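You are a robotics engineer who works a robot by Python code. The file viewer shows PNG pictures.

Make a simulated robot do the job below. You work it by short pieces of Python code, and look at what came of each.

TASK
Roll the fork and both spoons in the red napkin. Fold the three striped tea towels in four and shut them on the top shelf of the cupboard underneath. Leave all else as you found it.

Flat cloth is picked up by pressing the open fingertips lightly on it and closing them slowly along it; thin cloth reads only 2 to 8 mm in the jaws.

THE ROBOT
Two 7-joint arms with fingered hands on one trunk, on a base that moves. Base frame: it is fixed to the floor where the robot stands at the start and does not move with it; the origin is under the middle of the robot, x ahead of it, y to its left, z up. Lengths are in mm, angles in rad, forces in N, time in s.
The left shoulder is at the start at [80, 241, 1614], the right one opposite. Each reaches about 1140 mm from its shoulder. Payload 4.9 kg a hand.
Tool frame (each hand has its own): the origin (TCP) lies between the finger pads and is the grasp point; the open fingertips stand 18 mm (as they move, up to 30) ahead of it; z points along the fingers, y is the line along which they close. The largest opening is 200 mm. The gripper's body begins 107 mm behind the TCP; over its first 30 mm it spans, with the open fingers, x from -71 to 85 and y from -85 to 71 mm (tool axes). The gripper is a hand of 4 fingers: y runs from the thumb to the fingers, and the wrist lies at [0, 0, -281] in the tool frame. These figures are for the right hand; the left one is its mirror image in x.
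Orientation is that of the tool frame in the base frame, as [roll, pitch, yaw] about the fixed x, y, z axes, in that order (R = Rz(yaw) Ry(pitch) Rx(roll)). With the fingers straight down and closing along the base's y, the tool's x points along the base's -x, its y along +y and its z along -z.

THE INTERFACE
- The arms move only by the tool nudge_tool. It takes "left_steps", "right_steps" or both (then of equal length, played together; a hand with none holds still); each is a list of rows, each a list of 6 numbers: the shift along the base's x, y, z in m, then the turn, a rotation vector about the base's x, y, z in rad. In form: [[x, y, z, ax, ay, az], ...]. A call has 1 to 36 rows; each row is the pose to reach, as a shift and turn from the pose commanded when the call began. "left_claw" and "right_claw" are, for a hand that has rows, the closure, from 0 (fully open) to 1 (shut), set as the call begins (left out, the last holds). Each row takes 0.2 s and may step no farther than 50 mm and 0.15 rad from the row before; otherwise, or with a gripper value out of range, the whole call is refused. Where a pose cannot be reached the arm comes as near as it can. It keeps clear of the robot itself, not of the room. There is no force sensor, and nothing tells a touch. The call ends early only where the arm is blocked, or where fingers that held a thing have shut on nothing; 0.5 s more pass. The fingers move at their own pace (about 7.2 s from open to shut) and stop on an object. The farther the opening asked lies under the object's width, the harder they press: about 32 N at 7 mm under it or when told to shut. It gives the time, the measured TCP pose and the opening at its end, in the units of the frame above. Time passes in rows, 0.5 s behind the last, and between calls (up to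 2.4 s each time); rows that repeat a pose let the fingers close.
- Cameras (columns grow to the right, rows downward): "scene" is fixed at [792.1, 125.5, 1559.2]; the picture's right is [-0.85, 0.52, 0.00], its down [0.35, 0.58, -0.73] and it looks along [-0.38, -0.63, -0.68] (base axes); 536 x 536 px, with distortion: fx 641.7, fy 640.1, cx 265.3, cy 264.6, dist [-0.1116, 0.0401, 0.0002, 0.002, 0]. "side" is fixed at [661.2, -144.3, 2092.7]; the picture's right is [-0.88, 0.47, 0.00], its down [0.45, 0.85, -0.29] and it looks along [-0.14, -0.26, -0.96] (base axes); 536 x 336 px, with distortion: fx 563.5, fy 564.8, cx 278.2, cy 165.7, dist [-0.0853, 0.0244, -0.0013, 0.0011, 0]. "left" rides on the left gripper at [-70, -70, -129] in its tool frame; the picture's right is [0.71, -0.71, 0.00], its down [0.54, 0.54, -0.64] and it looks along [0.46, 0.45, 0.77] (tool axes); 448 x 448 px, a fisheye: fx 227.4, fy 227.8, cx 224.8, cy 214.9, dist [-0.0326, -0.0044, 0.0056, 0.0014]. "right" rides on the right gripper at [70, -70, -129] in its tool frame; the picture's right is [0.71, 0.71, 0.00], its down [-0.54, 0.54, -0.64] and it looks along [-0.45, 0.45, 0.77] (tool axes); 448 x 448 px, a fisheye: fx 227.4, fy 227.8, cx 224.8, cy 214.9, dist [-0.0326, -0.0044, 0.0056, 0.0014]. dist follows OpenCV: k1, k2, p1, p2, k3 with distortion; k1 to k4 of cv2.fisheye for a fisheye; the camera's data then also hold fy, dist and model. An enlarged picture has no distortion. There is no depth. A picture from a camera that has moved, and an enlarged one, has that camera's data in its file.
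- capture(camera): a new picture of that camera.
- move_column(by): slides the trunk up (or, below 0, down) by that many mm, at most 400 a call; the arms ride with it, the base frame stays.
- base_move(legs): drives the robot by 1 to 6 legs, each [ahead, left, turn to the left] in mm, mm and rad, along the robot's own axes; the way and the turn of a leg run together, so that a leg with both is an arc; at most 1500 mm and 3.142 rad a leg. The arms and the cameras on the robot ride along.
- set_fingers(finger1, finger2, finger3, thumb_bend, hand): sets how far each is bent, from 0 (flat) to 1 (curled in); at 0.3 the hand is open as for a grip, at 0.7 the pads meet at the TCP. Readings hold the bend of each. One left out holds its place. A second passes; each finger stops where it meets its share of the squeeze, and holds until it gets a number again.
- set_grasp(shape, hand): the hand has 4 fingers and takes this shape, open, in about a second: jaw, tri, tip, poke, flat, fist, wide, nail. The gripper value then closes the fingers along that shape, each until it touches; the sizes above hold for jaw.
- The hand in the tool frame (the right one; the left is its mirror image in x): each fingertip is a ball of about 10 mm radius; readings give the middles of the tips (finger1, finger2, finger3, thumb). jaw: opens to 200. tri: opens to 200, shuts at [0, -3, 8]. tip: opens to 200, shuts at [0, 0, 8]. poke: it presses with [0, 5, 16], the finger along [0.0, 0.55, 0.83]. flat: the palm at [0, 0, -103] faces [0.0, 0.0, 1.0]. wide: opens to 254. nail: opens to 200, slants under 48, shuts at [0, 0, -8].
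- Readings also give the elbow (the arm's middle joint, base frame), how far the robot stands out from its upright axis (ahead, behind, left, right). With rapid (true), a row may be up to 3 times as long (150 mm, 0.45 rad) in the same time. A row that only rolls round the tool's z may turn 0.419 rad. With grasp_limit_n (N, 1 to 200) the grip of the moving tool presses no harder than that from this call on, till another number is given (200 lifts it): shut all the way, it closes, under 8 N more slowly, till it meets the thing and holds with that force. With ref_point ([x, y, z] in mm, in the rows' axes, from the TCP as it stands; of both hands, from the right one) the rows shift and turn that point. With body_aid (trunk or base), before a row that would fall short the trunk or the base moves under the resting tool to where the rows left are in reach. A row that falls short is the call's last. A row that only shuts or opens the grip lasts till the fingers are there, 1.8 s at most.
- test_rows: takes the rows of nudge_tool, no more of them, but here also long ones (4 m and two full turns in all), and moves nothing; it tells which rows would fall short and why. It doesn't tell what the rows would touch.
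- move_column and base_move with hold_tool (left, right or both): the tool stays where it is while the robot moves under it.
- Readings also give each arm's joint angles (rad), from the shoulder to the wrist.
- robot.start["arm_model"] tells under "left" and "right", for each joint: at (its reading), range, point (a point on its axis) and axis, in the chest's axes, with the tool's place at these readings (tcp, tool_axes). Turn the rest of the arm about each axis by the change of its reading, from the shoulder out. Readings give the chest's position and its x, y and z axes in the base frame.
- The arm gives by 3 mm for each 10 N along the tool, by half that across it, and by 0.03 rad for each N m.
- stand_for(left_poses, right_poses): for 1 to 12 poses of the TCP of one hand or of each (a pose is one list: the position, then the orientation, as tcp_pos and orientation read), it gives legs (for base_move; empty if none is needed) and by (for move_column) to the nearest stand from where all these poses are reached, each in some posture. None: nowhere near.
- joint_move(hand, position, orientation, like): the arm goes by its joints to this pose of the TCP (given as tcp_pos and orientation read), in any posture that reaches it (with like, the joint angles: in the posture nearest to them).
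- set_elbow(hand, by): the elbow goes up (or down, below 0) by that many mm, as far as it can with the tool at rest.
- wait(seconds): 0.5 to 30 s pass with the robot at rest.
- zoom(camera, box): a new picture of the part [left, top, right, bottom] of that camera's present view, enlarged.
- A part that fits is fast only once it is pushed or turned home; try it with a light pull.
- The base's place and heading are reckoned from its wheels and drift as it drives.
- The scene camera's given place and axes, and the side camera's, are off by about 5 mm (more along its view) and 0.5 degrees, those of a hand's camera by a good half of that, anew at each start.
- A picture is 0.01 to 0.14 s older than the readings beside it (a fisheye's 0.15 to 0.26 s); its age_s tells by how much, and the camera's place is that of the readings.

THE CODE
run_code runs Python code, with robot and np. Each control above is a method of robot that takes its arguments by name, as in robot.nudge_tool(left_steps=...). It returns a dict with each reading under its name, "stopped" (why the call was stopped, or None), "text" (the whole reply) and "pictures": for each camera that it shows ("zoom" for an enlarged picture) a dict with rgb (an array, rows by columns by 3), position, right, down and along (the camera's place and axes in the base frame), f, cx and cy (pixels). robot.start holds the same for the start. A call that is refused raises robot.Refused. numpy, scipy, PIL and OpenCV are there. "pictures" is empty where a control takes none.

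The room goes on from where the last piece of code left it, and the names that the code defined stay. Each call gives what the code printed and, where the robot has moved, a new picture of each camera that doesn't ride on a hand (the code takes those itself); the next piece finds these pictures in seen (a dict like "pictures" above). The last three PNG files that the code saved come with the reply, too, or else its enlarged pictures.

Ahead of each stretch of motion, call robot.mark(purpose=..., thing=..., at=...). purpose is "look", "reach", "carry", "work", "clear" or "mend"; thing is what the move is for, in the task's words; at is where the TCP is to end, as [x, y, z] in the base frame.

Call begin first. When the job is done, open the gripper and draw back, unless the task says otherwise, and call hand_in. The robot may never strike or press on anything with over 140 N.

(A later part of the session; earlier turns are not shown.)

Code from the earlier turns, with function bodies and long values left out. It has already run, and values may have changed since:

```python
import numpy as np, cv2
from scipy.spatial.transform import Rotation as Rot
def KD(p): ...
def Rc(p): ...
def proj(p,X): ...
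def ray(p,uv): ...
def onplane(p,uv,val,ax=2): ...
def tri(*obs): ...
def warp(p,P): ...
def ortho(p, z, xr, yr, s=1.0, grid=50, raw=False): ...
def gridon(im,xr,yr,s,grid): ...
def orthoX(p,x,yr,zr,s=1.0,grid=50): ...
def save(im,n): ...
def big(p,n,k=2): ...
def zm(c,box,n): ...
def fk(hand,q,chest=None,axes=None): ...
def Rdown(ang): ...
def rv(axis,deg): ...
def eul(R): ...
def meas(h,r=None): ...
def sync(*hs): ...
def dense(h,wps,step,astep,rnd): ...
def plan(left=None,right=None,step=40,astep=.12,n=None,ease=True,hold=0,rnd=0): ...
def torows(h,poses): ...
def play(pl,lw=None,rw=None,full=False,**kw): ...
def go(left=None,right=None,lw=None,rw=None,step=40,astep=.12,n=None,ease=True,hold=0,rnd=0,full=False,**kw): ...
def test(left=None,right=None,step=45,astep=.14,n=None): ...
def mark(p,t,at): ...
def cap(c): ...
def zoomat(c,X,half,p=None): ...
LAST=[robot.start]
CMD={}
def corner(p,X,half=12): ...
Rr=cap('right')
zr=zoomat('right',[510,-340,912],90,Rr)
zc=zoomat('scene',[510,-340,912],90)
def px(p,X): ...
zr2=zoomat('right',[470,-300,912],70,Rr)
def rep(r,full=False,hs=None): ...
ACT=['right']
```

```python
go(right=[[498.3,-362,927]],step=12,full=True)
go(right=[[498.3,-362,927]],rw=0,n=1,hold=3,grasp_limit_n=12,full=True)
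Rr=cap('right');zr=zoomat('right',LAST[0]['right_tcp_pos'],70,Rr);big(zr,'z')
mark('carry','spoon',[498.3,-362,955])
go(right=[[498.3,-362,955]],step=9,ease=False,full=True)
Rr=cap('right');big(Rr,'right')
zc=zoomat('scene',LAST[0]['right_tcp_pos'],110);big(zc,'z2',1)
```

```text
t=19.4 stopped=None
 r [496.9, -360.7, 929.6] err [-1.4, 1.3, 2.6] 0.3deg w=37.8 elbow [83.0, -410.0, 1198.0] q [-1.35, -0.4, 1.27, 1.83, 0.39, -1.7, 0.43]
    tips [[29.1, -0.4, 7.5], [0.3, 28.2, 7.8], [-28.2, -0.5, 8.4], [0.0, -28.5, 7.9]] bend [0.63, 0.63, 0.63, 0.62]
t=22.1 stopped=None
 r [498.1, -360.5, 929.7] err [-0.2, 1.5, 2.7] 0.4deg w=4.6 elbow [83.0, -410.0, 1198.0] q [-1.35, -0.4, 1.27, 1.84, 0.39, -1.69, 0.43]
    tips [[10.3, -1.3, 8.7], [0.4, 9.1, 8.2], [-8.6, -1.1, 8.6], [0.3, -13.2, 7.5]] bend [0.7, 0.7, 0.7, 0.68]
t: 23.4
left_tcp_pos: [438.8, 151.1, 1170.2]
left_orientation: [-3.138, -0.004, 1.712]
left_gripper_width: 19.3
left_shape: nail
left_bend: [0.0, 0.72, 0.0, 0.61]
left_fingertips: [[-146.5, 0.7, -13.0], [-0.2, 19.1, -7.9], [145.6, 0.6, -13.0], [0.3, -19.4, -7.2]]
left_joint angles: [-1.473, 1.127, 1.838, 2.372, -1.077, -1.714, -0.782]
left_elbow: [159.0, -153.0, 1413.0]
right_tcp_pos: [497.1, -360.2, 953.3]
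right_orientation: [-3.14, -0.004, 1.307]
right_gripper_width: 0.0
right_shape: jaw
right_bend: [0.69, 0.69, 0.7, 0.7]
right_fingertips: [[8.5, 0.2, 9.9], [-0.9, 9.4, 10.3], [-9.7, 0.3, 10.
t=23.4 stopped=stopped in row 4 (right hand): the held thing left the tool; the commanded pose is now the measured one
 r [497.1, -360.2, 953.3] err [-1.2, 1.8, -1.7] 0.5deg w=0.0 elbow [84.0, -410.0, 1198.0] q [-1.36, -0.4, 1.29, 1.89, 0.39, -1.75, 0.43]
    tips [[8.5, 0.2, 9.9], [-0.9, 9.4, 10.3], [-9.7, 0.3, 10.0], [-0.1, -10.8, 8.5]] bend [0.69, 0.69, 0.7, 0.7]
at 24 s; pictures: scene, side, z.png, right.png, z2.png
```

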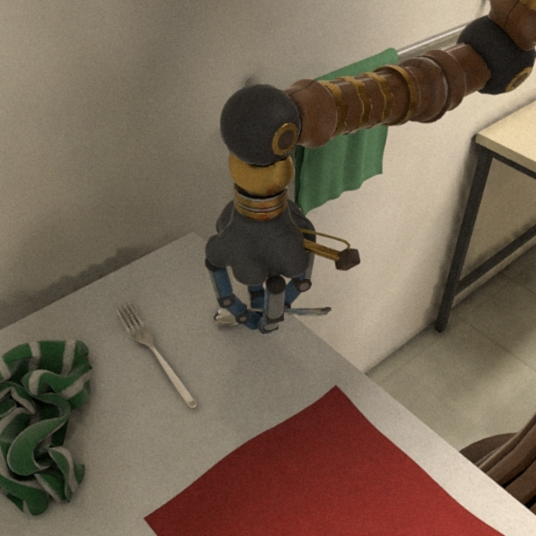

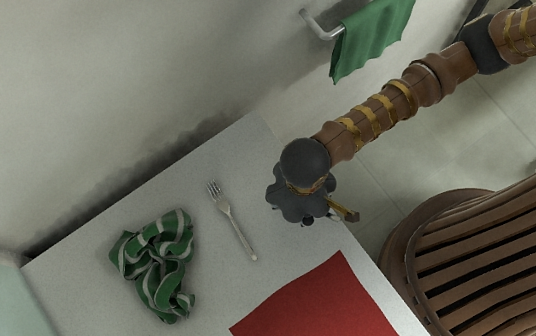

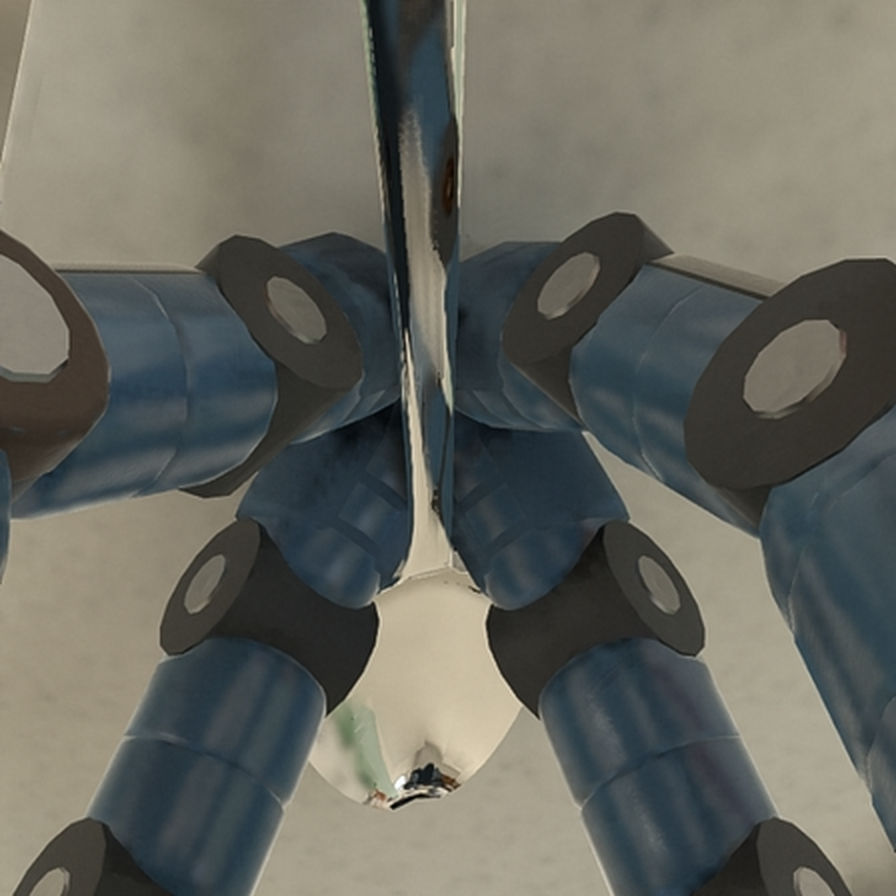

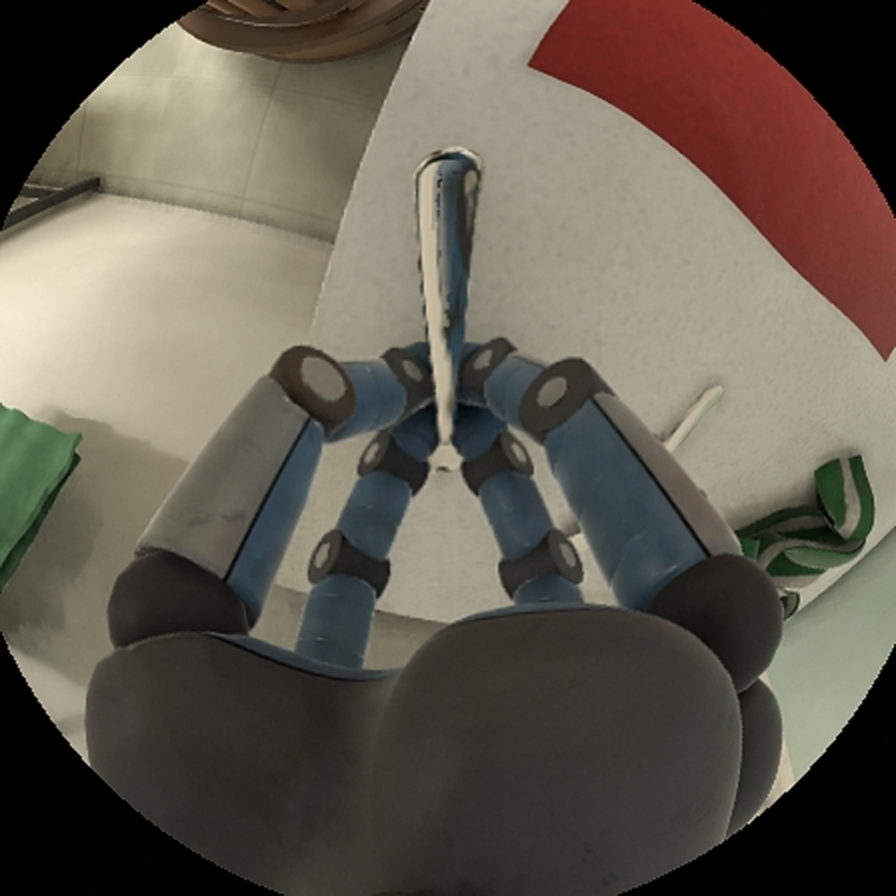

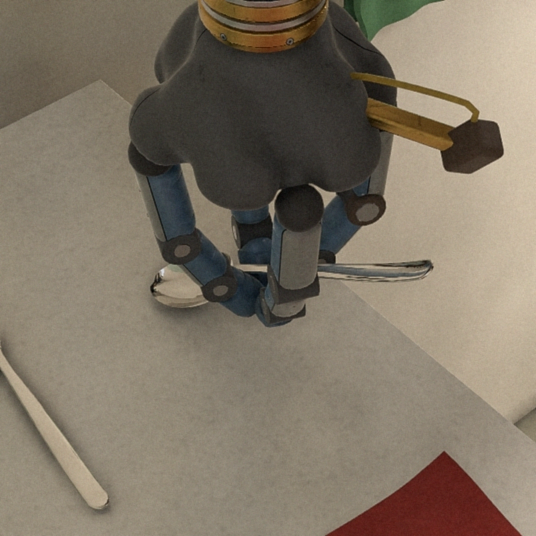

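```python
print('handle end',tri((Rr,(224.5,75)),(zc,(432,266))))
print('bowl tip',tri((Rr,(222.5,235)),(zc,(152,288))))
print('neck',tri((Rr,(222.5,221)),(zc,(228,268))))
r=LAST[0];p,R=meas('right')
tips=np.array(r['right_fingertips'])@R.T+p;print(tips.round(1));print(proj(zc,tips).round())
zc2=zoomat('scene',LAST[0]['right_tcp_pos'],60);big(zc2,'z2',2)
zr=zoomat('right',LAST[0]['right_tcp_pos'],50,Rr);big(zr,'z')
```

```text
handle end (array([ 451.1, -280.7, 1001.2]), [0.8, 0.8])
bowl tip (array([ 535.9, -430.9,  898.2]), [3.4, 3.4])
neck (array([ 509.3, -385.6,  937.6]), [0.6, 0.6])
[[ 499.5 -352.   943.4]
 [ 505.9 -363.5  943. ]
 [ 494.9 -369.6  943.3]
 [ 486.6 -357.4  944.8]]
[[275. 292.]
 [253. 283.]
 [265. 268.]
 [290. 274.]]
at 24 s; pictures: z2.png, z.png
```

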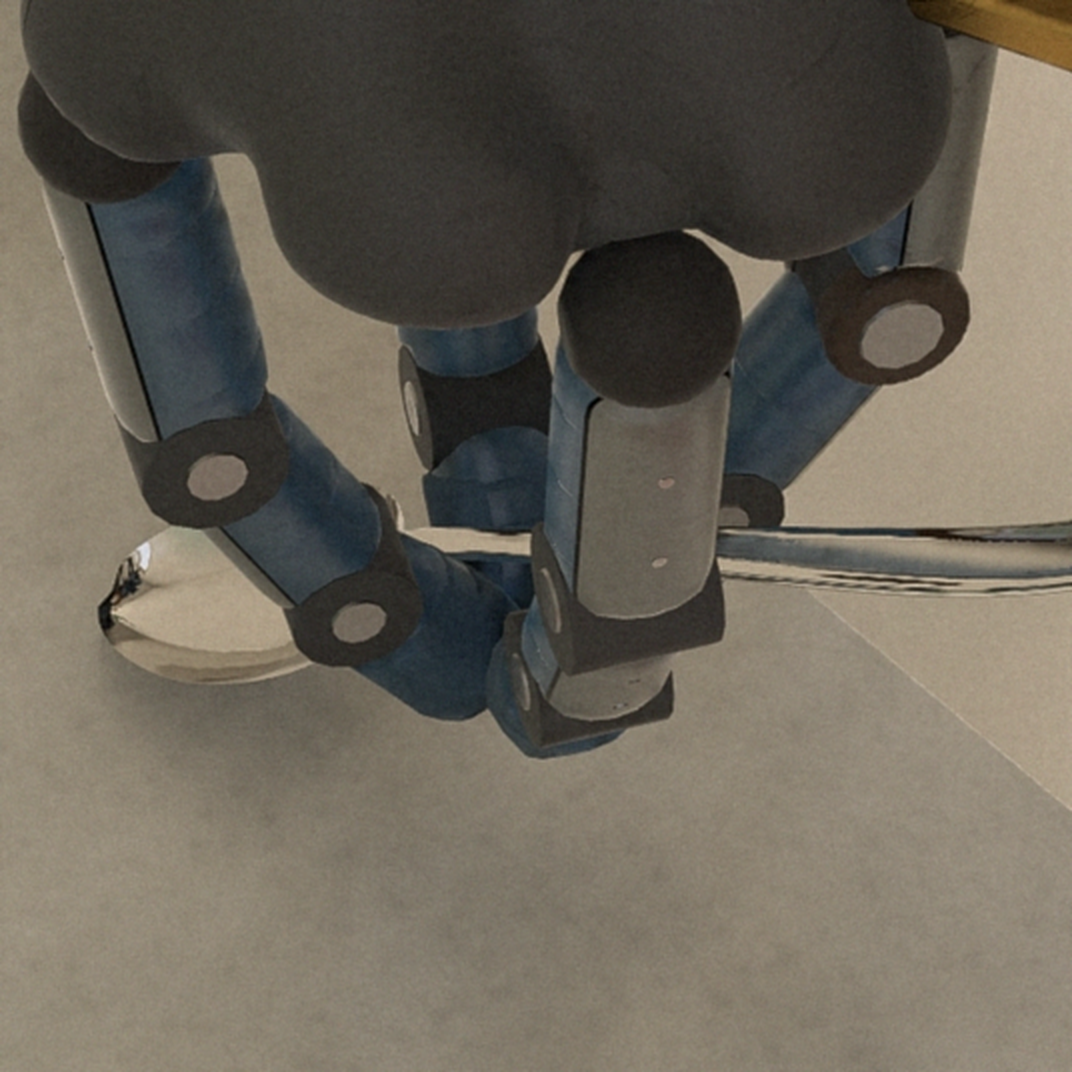

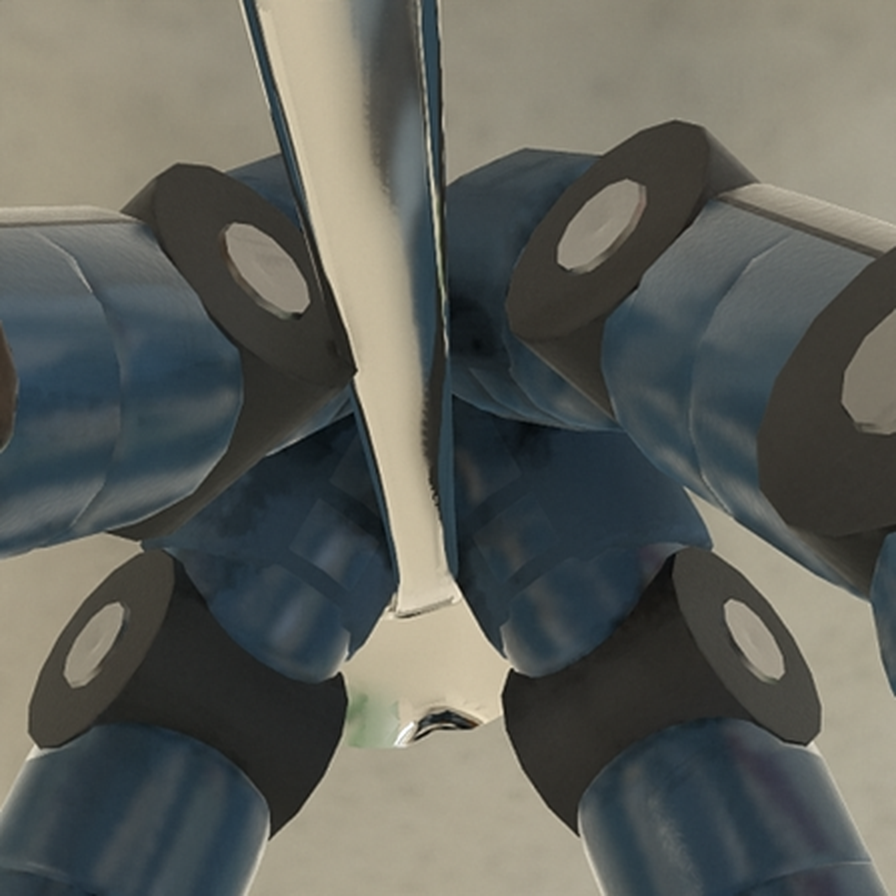

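```python
def play(pl,lw=None,rw=None,full=False,**kw):
    N=len(next(iter(pl.values())));i=0
    ACT[:]=list(pl.keys())
    while i<N:
        k=min(36,N-i)
        for h in pl:
            for j in range(k):
                if Rot.from_matrix(pl[h][i+j][1]@CMD[h][1].T).magnitude()>2.95: k=j;break
        a={h+'_steps':torows(h,pl[h][i:i+k]) for h in pl}
        if i==0:
            if lw is not None: a['left_claw']=float(np.clip(1-lw/200,0,1))
            if rw is not None: a['right_claw']=float(np.clip(1-rw/200,0,1))
        r=robot.nudge_tool(**a,**kw)
        for h in pl: CMD[h]=pl[h][i+k-1]
        i+=k
        if r['stopped']:
            rep(r,full);sync(*pl.keys());return r
    return rep(r,full)
mark('mend','spoon',[497.3,-360.5,929])
go(right=[[498,-361.5,929]],step=10,ease=False)
go(right=[[498,-361.5,929]],rw=40,n=1,hold=2)
Ra=cap('right');za=zoomat('right',[500,-365,924],60,Ra)
go(right=[[497,-360,950],([500,-368,978],Rdown(15))],step=25)
rep(robot.set_grasp(shape='tip',hand='right'),True)
Rb=cap('right');zb=zoomat('right',[500,-365,924],50,Rb)
big(za,'z');big(zb,'z2')
```

```text
t=25.1 stopped=None
 r [498.3, -361.2, 931.1] err [0.3, 0.3, 2.1] 0.2deg w=0.0 elbow [83.0, -407.0, 1197.0] q [-1.35, -0.4, 1.27, 1.84, 0.38, -1.7, 0.42]
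t=27.6 stopped=None
 r [497.7, -361.4, 929.5] err [-0.3, 0.1, 0.5] 0.2deg w=40.9 elbow [83.0, -407.0, 1197.0] q [-1.35, -0.4, 1.27, 1.83, 0.38, -1.7, 0.42]
t=29.4 stopped=None
 r [499.5, -368.2, 978.3] err [-0.5, -0.2, 0.3] 0.2deg w=40.7 elbow [97.0, -471.0, 1229.0] q [-1.47, -0.56, 1.3, 1.93, 0.54, -1.74, 0.05]
t=30.3 stopped=None
 r [499.4, -368.1, 978.2] err [-0.6, -0.1, 0.2] 0.4deg w=189.4 elbow [97.0, -471.0, 1229.0] q [-1.47, -0.56, 1.3, 1.92, 0.54, -1.74, 0.05]
    tips [[143.0, 0.3, -11.5], [0.5, 105.9, 10.3], [-143.4, -0.1, -11.2], [-0.1, -107.8, 10.0]] bend [0.0, 0.31, 0.0, 0.32]
at 30 s; pictures: scene, side, z.png, z2.png
```

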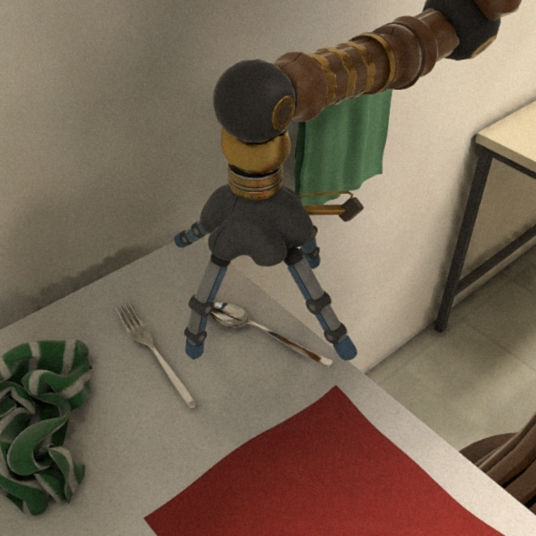

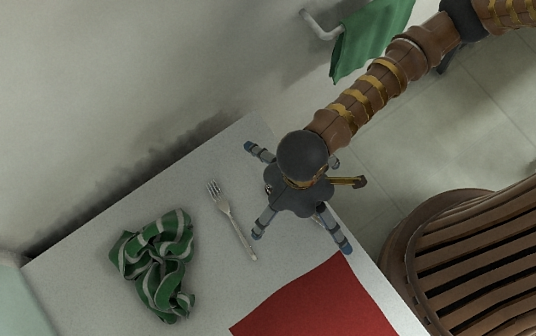

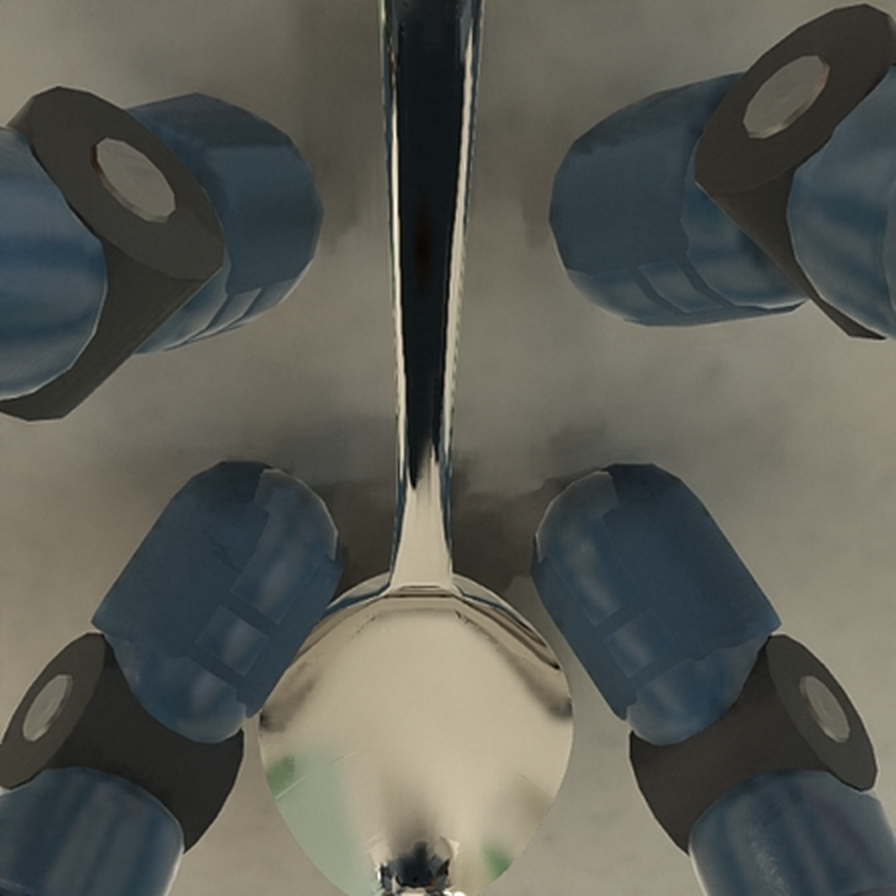

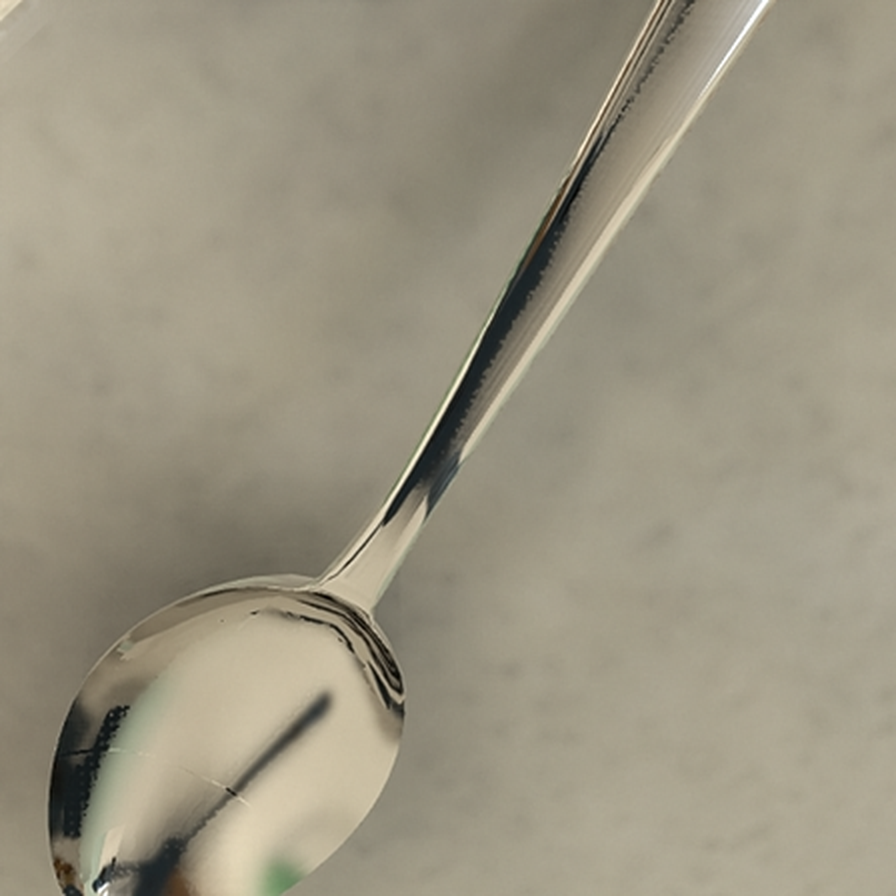

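```python
def b2(u,v,k=2): return ((u+.5)/k-.5,(v+.5)/k-.5)
print('neck',tri((za,b2(421,586)),(zb,b2(345,598))))
print('neck L',tri((za,b2(390,586)),(zb,b2(318,581))),'R',tri((za,b2(453,587)),(zb,b2(374,612))))
# handle centre line: plane from view a, rays from view b
n=np.cross(ray(za,b2(423,500))[0],ray(za,b2(432,20))[0])
for uv in [(372,560),(405,510),(438,450),(480,380),(530,300),(590,200),(712,5)]:
    d=ray(zb,b2(*uv))[0];t=n@(za['position']-zb['position'])/(n@d);print(uv,(zb['position']+t*d).round(1))
```

```text
neck (array([ 506.3, -382.4,  924.3]), [0.5, 0.5])
neck L (array([ 503. , -383.9,  924.6]), [0.3, 0.3]) R (array([ 509.3, -380.4,  924.8]), [0.5, 0.5])
(372, 560) [ 502.7 -376.4  927.3]
(405, 510) [ 499.3 -370.2  927. ]
(438, 450) [ 496.1 -364.2  924.4]
(480, 380) [ 492.1 -356.7  922.7]
(530, 300) [ 487.5 -348.3  921.4]
(590, 200) [ 482.2 -338.5  919.1]
(712, 5) [ 472.3 -320.2  916.5]
at 30 s; pictures: none, as the robot has not moved
```

```python
mark('mend','spoon',[499.5,-370,933])
go(right=[([499.8,-369.8,950],Rdown(28.7)),[499.8,-369.8,932.5]],rw=22,n=14,full=True)
```

```text
t=33.8 stopped=None
 r [499.3, -370.0, 932.7] err [-0.5, -0.2, 0.2] 0.1deg w=25.6 elbow [100.0, -486.0, 1238.0] q [-1.49, -0.6, 1.23, 1.83, 0.56, -1.6, -0.16]
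    tips [[142.1, -0.3, -8.8], [0.3, 16.7, 6.0], [-142.6, 0.0, -11.0], [0.3, -20.8, 6.3]] bend [0.0, 0.68, 0.0, 0.64]
at 34 s; pictures: scene, side
```

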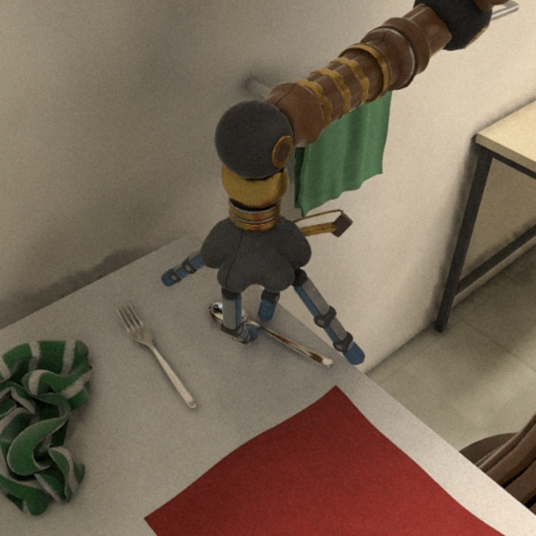

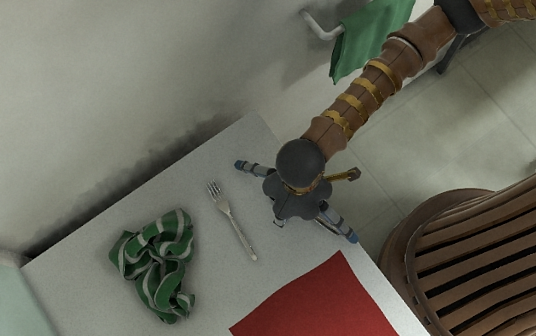

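```python
go(right=[CMD['right'][0]],rw=0,n=1,hold=2,grasp_limit_n=12,full=True)
mark('carry','spoon',[499.8,-369.8,960])
go(right=[[499.8,-369.8,960]],step=9,ease=False,full=True)
Rr=cap('right');big(Rr,'right')
zc=zoomat('scene',LAST[0]['right_tcp_pos'],110);big(zc,'z2',1)
```

```text
t=35.9 stopped=None
 r [499.3, -370.0, 932.8] err [-0.5, -0.2, 0.3] 0.1deg w=0.0 elbow [100.0, -486.0, 1238.0] q [-1.49, -0.6, 1.23, 1.83, 0.56, -1.6, -0.15]
    tips [[143.0, 0.3, -9.8], [-0.5, 6.2, 7.5], [-143.0, -0.4, -10.2], [-0.2, -11.0, 8.5]] bend [0.0, 0.71, 0.0, 0.7]
t=37.2 stopped=None
 r [499.7, -370.2, 960.0] err [-0.1, -0.4, 0.0] 0.1deg w=0.0 elbow [102.0, -494.0, 1244.0] q [-1.5, -0.62, 1.25, 1.89, 0.59, -1.65, -0.13]
    tips [[119.5, 0.1, 5.5], [-0.2, 4.9, 6.0], [-118.9, -0.2, 5.1], [0.7, -8.9, 7.9]] bend [0.24, 0.72, 0.24, 0.7]
at 37 s; pictures: scene, side, right.png, z2.png
```

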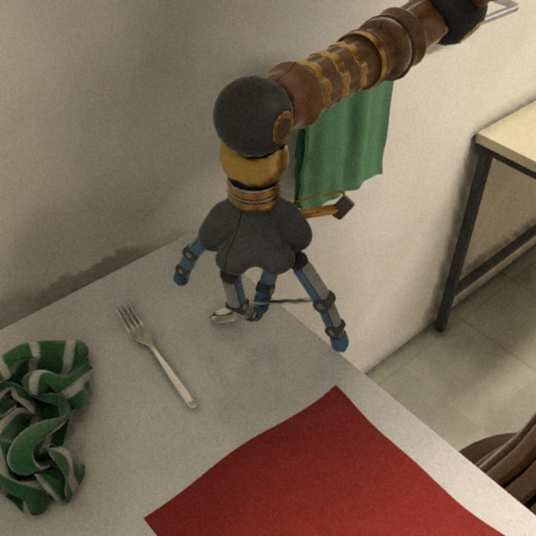

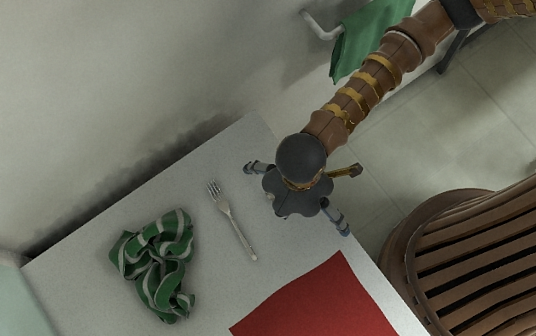

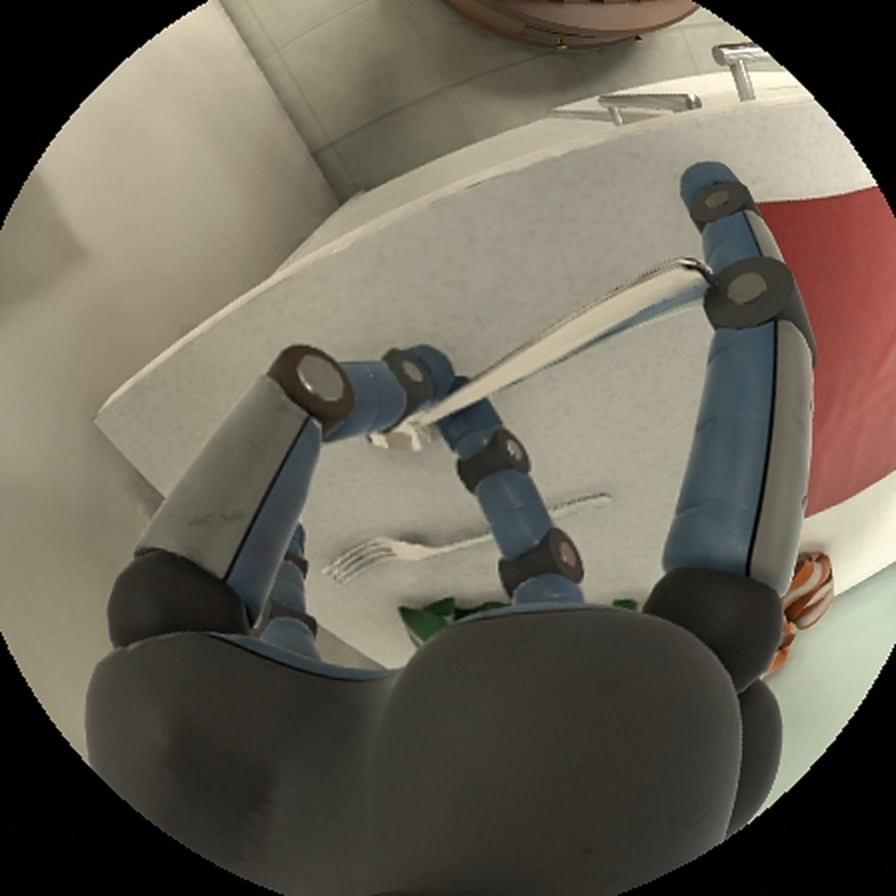

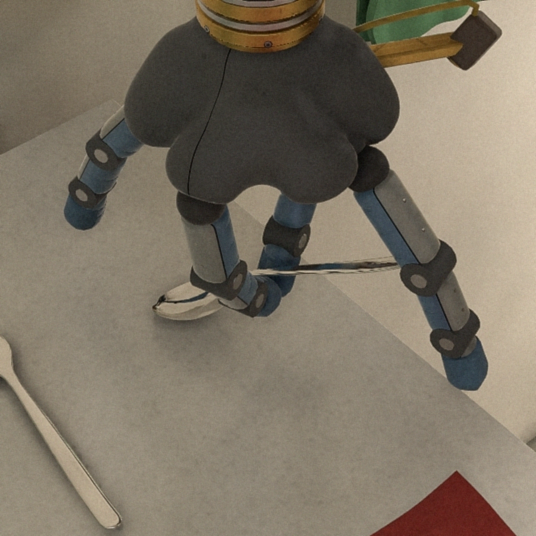

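```python
zc2=zoomat('scene',np.array(LAST[0]['right_tcp_pos'])+[5,-15,-15],45);big(zc2,'z2',2)
zr=zoomat('right',np.array(LAST[0]['right_tcp_pos'])+[0,0,-5],38,Rr);big(zr,'z')
print('neck',tri((Rr,b2(422,420)),(zc,(222,284))))
print('handle end',tri((Rr,b2(712,285)),(zc,(405,262))))
p,R=meas('right');tips=np.array(LAST[0]['right_fingertips'])@R.T+p
print(tips.round(1));print(proj(zr,tips[[1,3]])*2,proj(zc2,tips[[1,3]])*2)
```

```text
neck (array([ 517.3, -388.9,  939.3]), [1.6, 1.6])
handle end (array([ 454.9, -298.9, 1002.5]), [6.8, 6.8])
[[ 442.4 -265.4  954.3]
 [ 504.1 -368.   954. ]
 [ 556.7 -474.6  955.1]
 [ 491.6 -373.9  952.1]]
[[509.90941099 494.27632633]
 [366.1405312  344.16614108]] [[621.20967897 575.06387258]
 [691.62696173 510.72423201]]
at 37 s; pictures: z2.png, z.png
```

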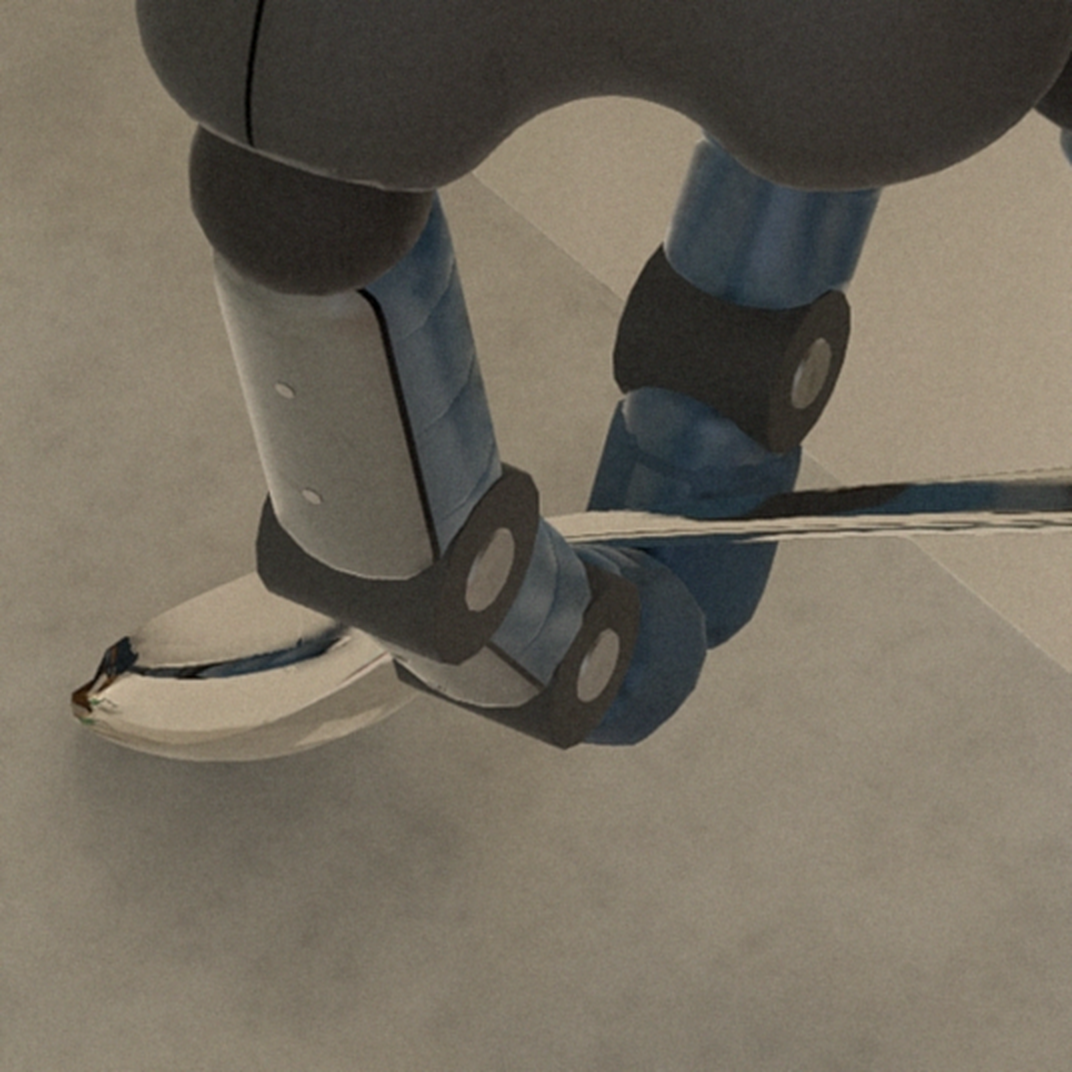

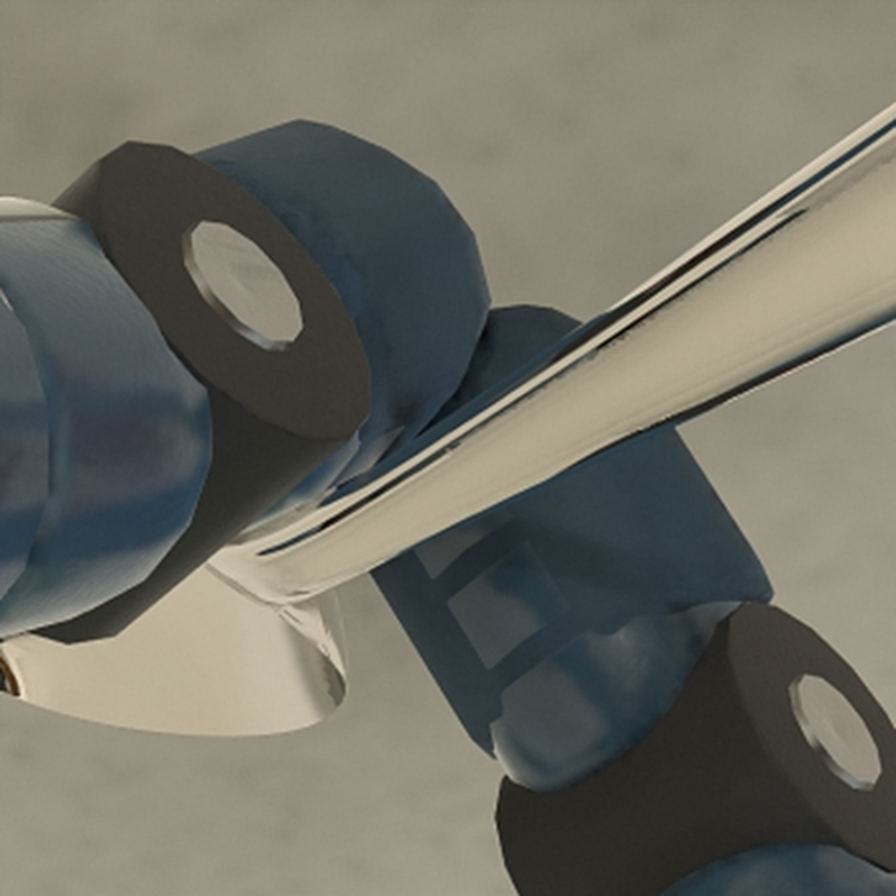

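```python
mark('mend','spoon',[499.5,-370,937])
go(right=[[499.8,-369.8,932.5]],step=10,ease=False)
go(right=[[499.8,-369.8,932.5]],rw=22,n=1,hold=1,full=True)
Ra=cap('right');za=zoomat('right',[500,-370,926],45,Ra);big(za,'z')
zc2=zoomat('scene',[500,-370,920],45);big(zc2,'z2',2)
p,R=meas('right');tips=np.array(LAST[0]['right_fingertips'])@R.T+p
print(tips.round(1));print(proj(za,tips[[1,3]])*2,proj(zc2,tips[[1,3]])*2, za['f']*2)
```

```text
t=38.3 stopped=None
 r [498.9, -369.9, 932.3] err [-0.9, -0.1, -0.2] 0.1deg w=0.0 elbow [100.0, -488.0, 1240.0] q [-1.49, -0.61, 1.23, 1.83, 0.56, -1.6, -0.15]
t=39.4 stopped=None
 r [499.6, -369.5, 932.5] err [-0.2, 0.3, 0.0] 0.1deg w=20.2 elbow [101.0, -488.0, 1239.0] q [-1.5, -0.61, 1.23, 1.83, 0.56, -1.6, -0.15]
    tips [[144.9, -0.3, -12.7], [0.3, 20.1, 8.3], [-145.5, 0.6, -13.3], [-0.1, -19.5, 8.5]] bend [0.0, 0.66, 0.0, 0.66]
[[ 429.7 -242.5  944.9]
 [ 517.1 -359.6  924.2]
 [ 570.  -496.8  946.1]
 [ 482.5 -379.   924. ]]
[[635.37648609 584.62324781]
 [268.99096732 291.45762775]] [[455.66737614 638.08431448]
 [630.31097056 409.82412549]] 2175.8
at 39 s; pictures: scene, side, z.png, z2.png
```

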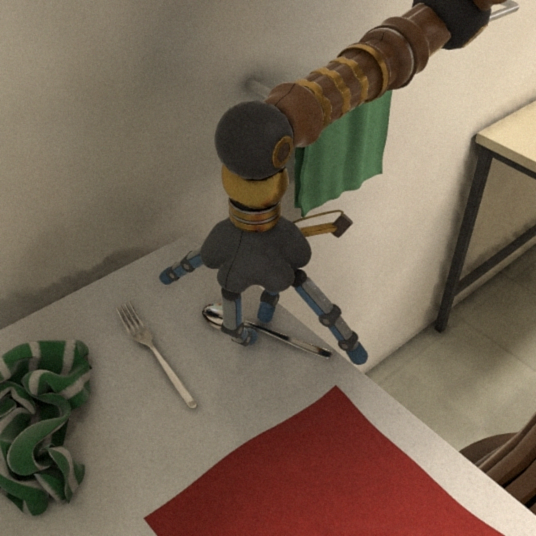

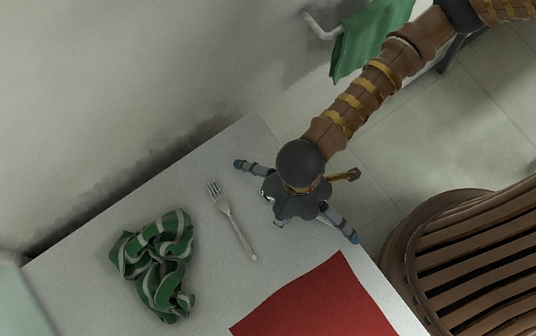

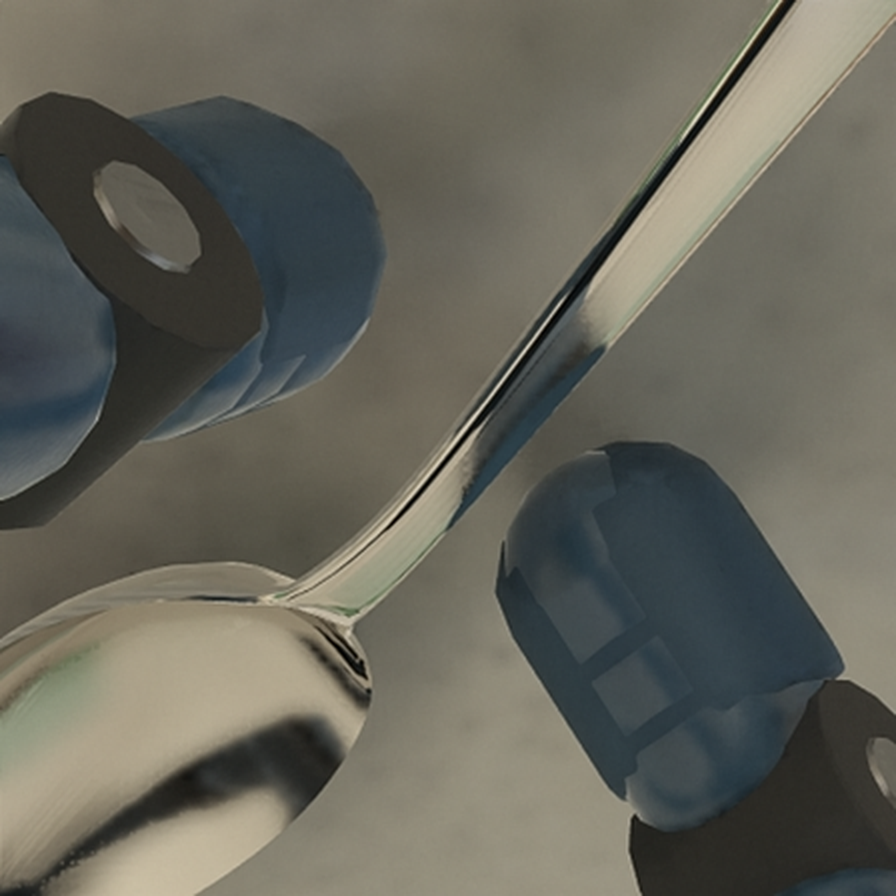

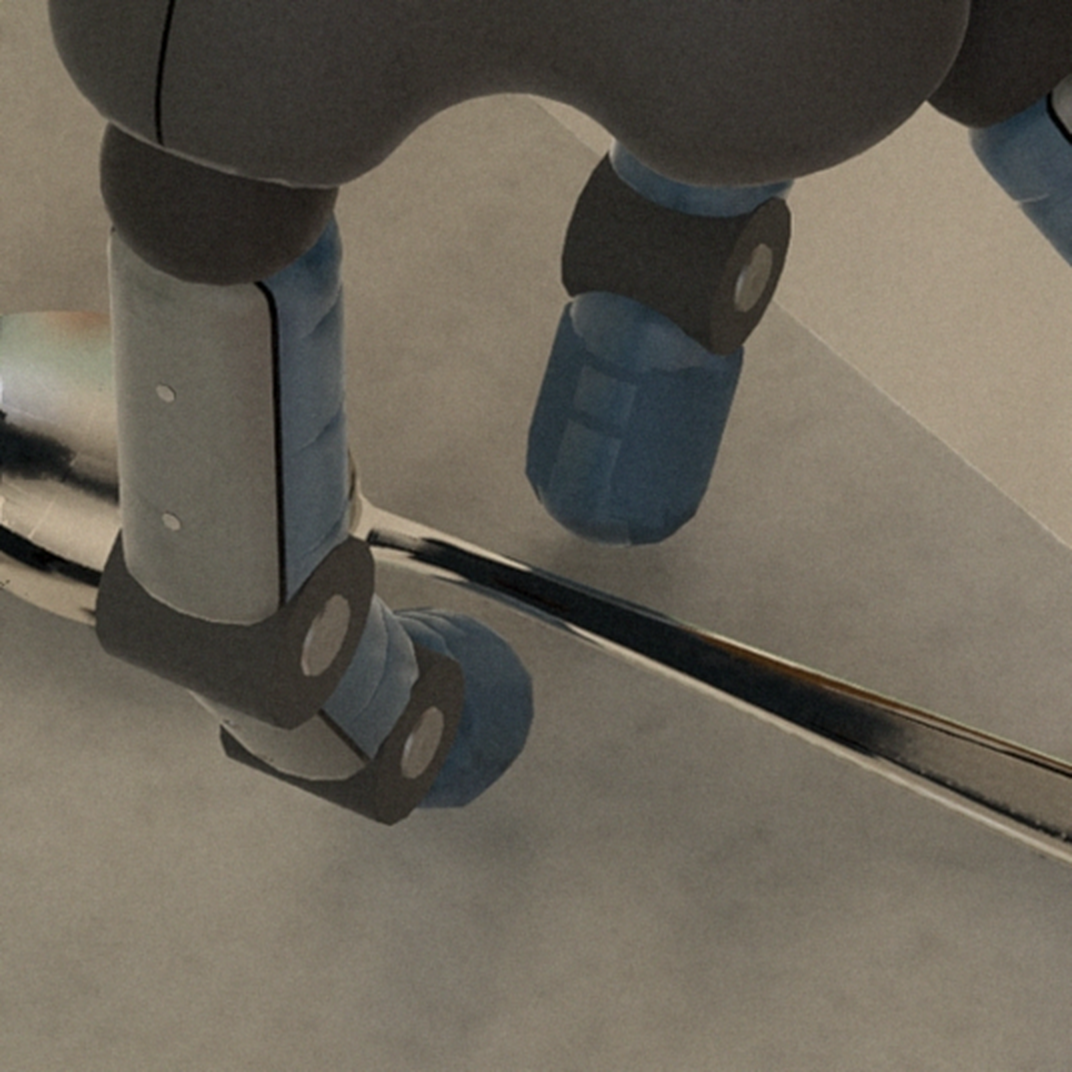

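```python
oa=np.array([20,32]);oc=np.array([13,-55])
print('thumb',tri((za,b2(*(np.array([245,250])+oa))),(zc2,b2(*(np.array([620,450])+oc)))))
print('f2',tri((za,b2(*(np.array([620,562])+oa))),(zc2,b2(*(np.array([440,708])+oc)))))
for a,c in [((318,612),(362,528))]:
    print('neck',tri((za,b2(*(np.array(a)+oa))),(zc2,b2(*(np.array(c)+oc)))))
cl=np.array([(362,528),(450,560),(520,590),(600,625),(750,692),(900,757)])
for a in [(370,565),(420,510),(470,455),(520,402),(600,312),(700,190),(830,40)]:
    best=None
    for x in np.arange(340,1000,2.):
        c=np.array([x,np.interp(x,cl[:,0],cl[:,1])]);X,e=tri((za,b2(*(np.array(a)+oa))),(zc2,b2(*(c+oc))))
        if best is None or e[0]<best[1]: best=(X,e[0],x)
    print(a,best)
```

```text
thumb (array([ 481.5, -379.2,  925.2]), [0.6, 0.6])
f2 (array([ 518.3, -359. ,  923.6]), [0.6, 0.6])
neck (array([ 513.7, -383.5,  927.3]), [0.3, 0.3])
(370, 565) (array([ 510.5, -378.3,  927.2]), 0.1, np.float64(408.0))
(420, 510) (array([ 506.6, -373. ,  926.6]), 0.1, np.float64(462.0))
(470, 455) (array([ 503.1, -367.9,  925.8]), 0.1, np.float64(512.0))
(520, 402) (array([ 499.8, -363. ,  925.1]), 0.1, np.float64(560.0))
(600, 312) (array([ 494.5, -355.4,  923.6]), 0.1, np.float64(636.0))
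(700, 190) (array([ 487.7, -346.1,  921.4]), 0.1, np.float64(732.0))
(830, 40) (array([ 479.7, -334.9,  919.2]), 0.1, np.float64(846.0))
at 39 s; pictures: none, as the robot has not moved
```

```python
mark('mend','spoon',[505.5,-371.5,933.5])
go(right=[([505.7,-371.4,933.5],Rdown(35))],n=2,ease=False)
go(right=[CMD['right'][0]],rw=3.5,n=1,hold=1,grasp_limit_n=5,full=True)
Ra=cap('right');za=zoomat('right',[503,-370,926],45,Ra);big(za,'z')
zc2=zoomat('scene',[500,-370,920],45);big(zc2,'z2',1)
```

```text
t=40.1 stopped=None
 r [505.7, -371.9, 933.1] err [0.0, -0.5, -0.4] 0.3deg w=20.2 elbow [110.0, -497.0, 1246.0] q [-1.54, -0.64, 1.24, 1.82, 0.6, -1.58, -0.24]
t=41.8 stopped=None
 r [505.2, -371.7, 933.0] err [-0.5, -0.3, -0.5] 0.4deg w=0.0 elbow [110.0, -497.0, 1246.0] q [-1.53, -0.64, 1.24, 1.82, 0.59, -1.58, -0.23]
    tips [[132.2, -0.4, -3.2], [0.5, 6.2, 7.0], [-130.2, -0.3, -2.8], [0.7, -8.2, 6.8]] bend [0.15, 0.71, 0.16, 0.71]
at 42 s; pictures: scene, side, z.png, z2.png
```

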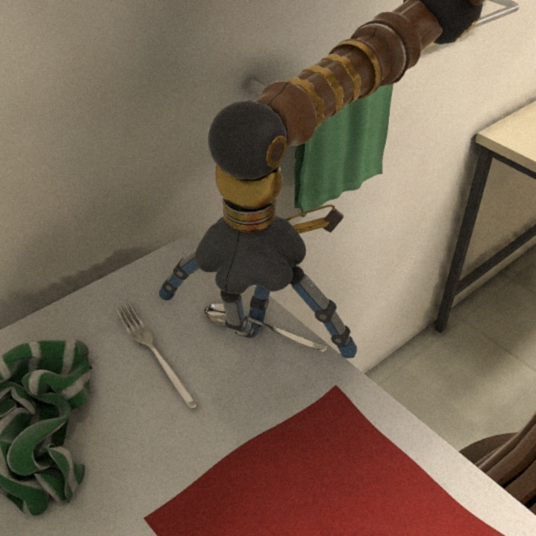

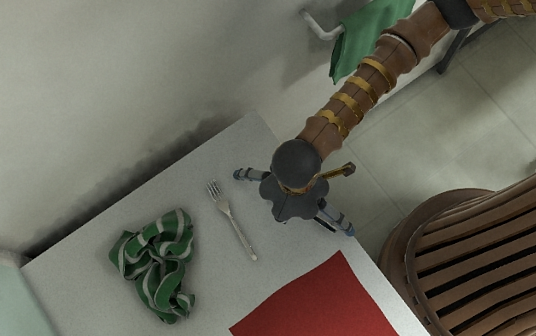

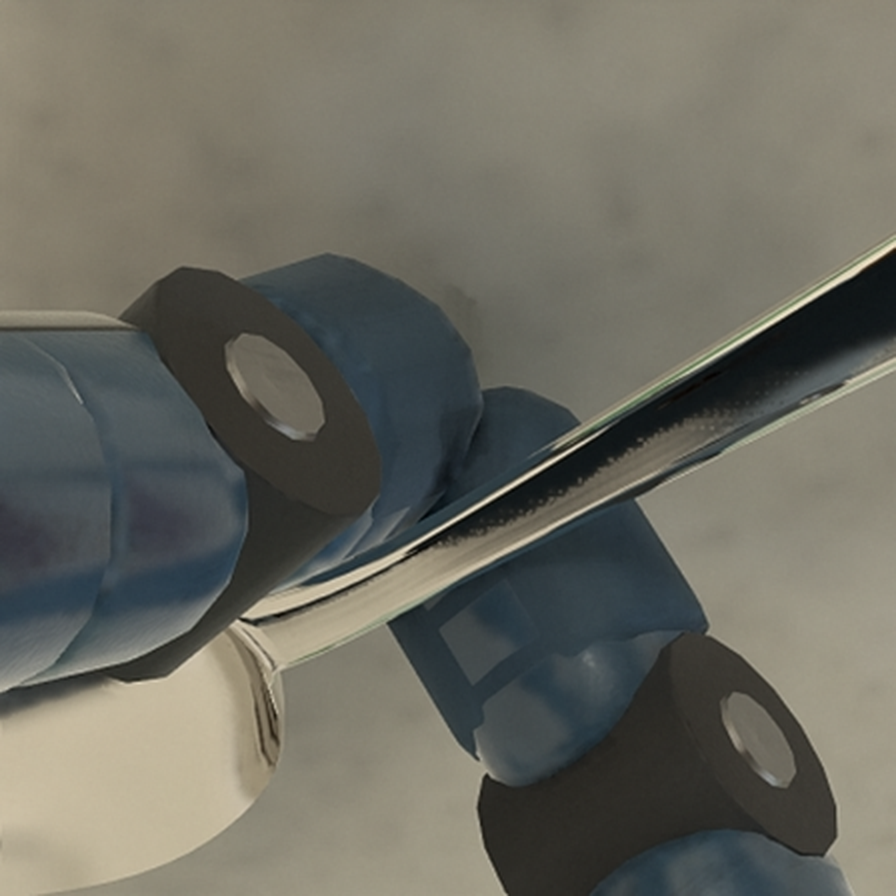

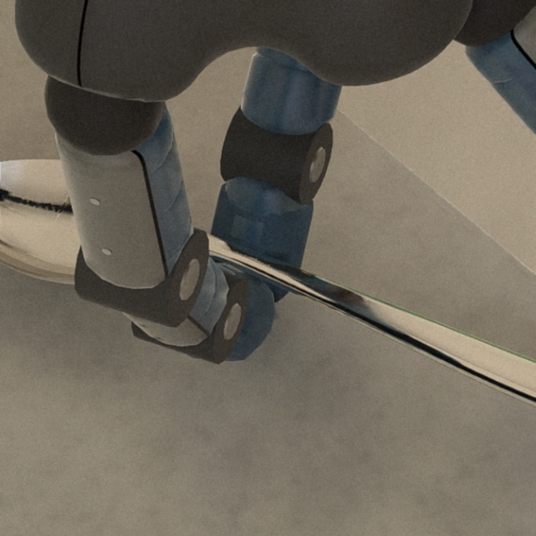

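```python
mark('mend','spoon',[480,-336,911])
go(right=[CMD['right'][0]],rw=24,n=1,hold=1)
go(right=[[500,-363,950],[482,-338,965]],step=25)
rep(robot.set_grasp(shape='nail',hand='right'),True)
Rb=cap('right');zb=zoomat('right',[480,-336,916],80,Rb)
save(ortho(zb,918,(420,560),(-440,-250),5,20),'o2');print(Rb['position'])
```

```text
t=43.0 stopped=None
 r [505.3, -371.7, 933.2] err [-0.4, -0.3, -0.3] 0.4deg w=25.0 elbow [110.0, -497.0, 1246.0] q [-1.53, -0.64, 1.24, 1.82, 0.6, -1.58, -0.23]
t=44.3 stopped=None
 r [482.0, -338.0, 964.9] err [0.0, 0.0, -0.1] 0.1deg w=25.0 elbow [96.0, -495.0, 1244.0] q [-1.48, -0.63, 1.18, 1.96, 0.57, -1.66, -0.16]
t=45.2 stopped=None
 r [482.1, -337.9, 965.0] err [0.1, 0.1, 0.0] 0.0deg w=185.8 elbow [96.0, -494.0, 1244.0] q [-1.48, -0.63, 1.18, 1.96, 0.58, -1.66, -0.16]
    tips [[146.3, 0.2, -12.6], [0.0, 108.0, 9.1], [-146.6, -0.8, -12.9], [0.3, -107.5, 9.7]] bend [0.0, 0.31, 0.0, 0.33]
[ 384.4 -320.5 1092.9]
at 45 s; pictures: scene, side, o2.png
```

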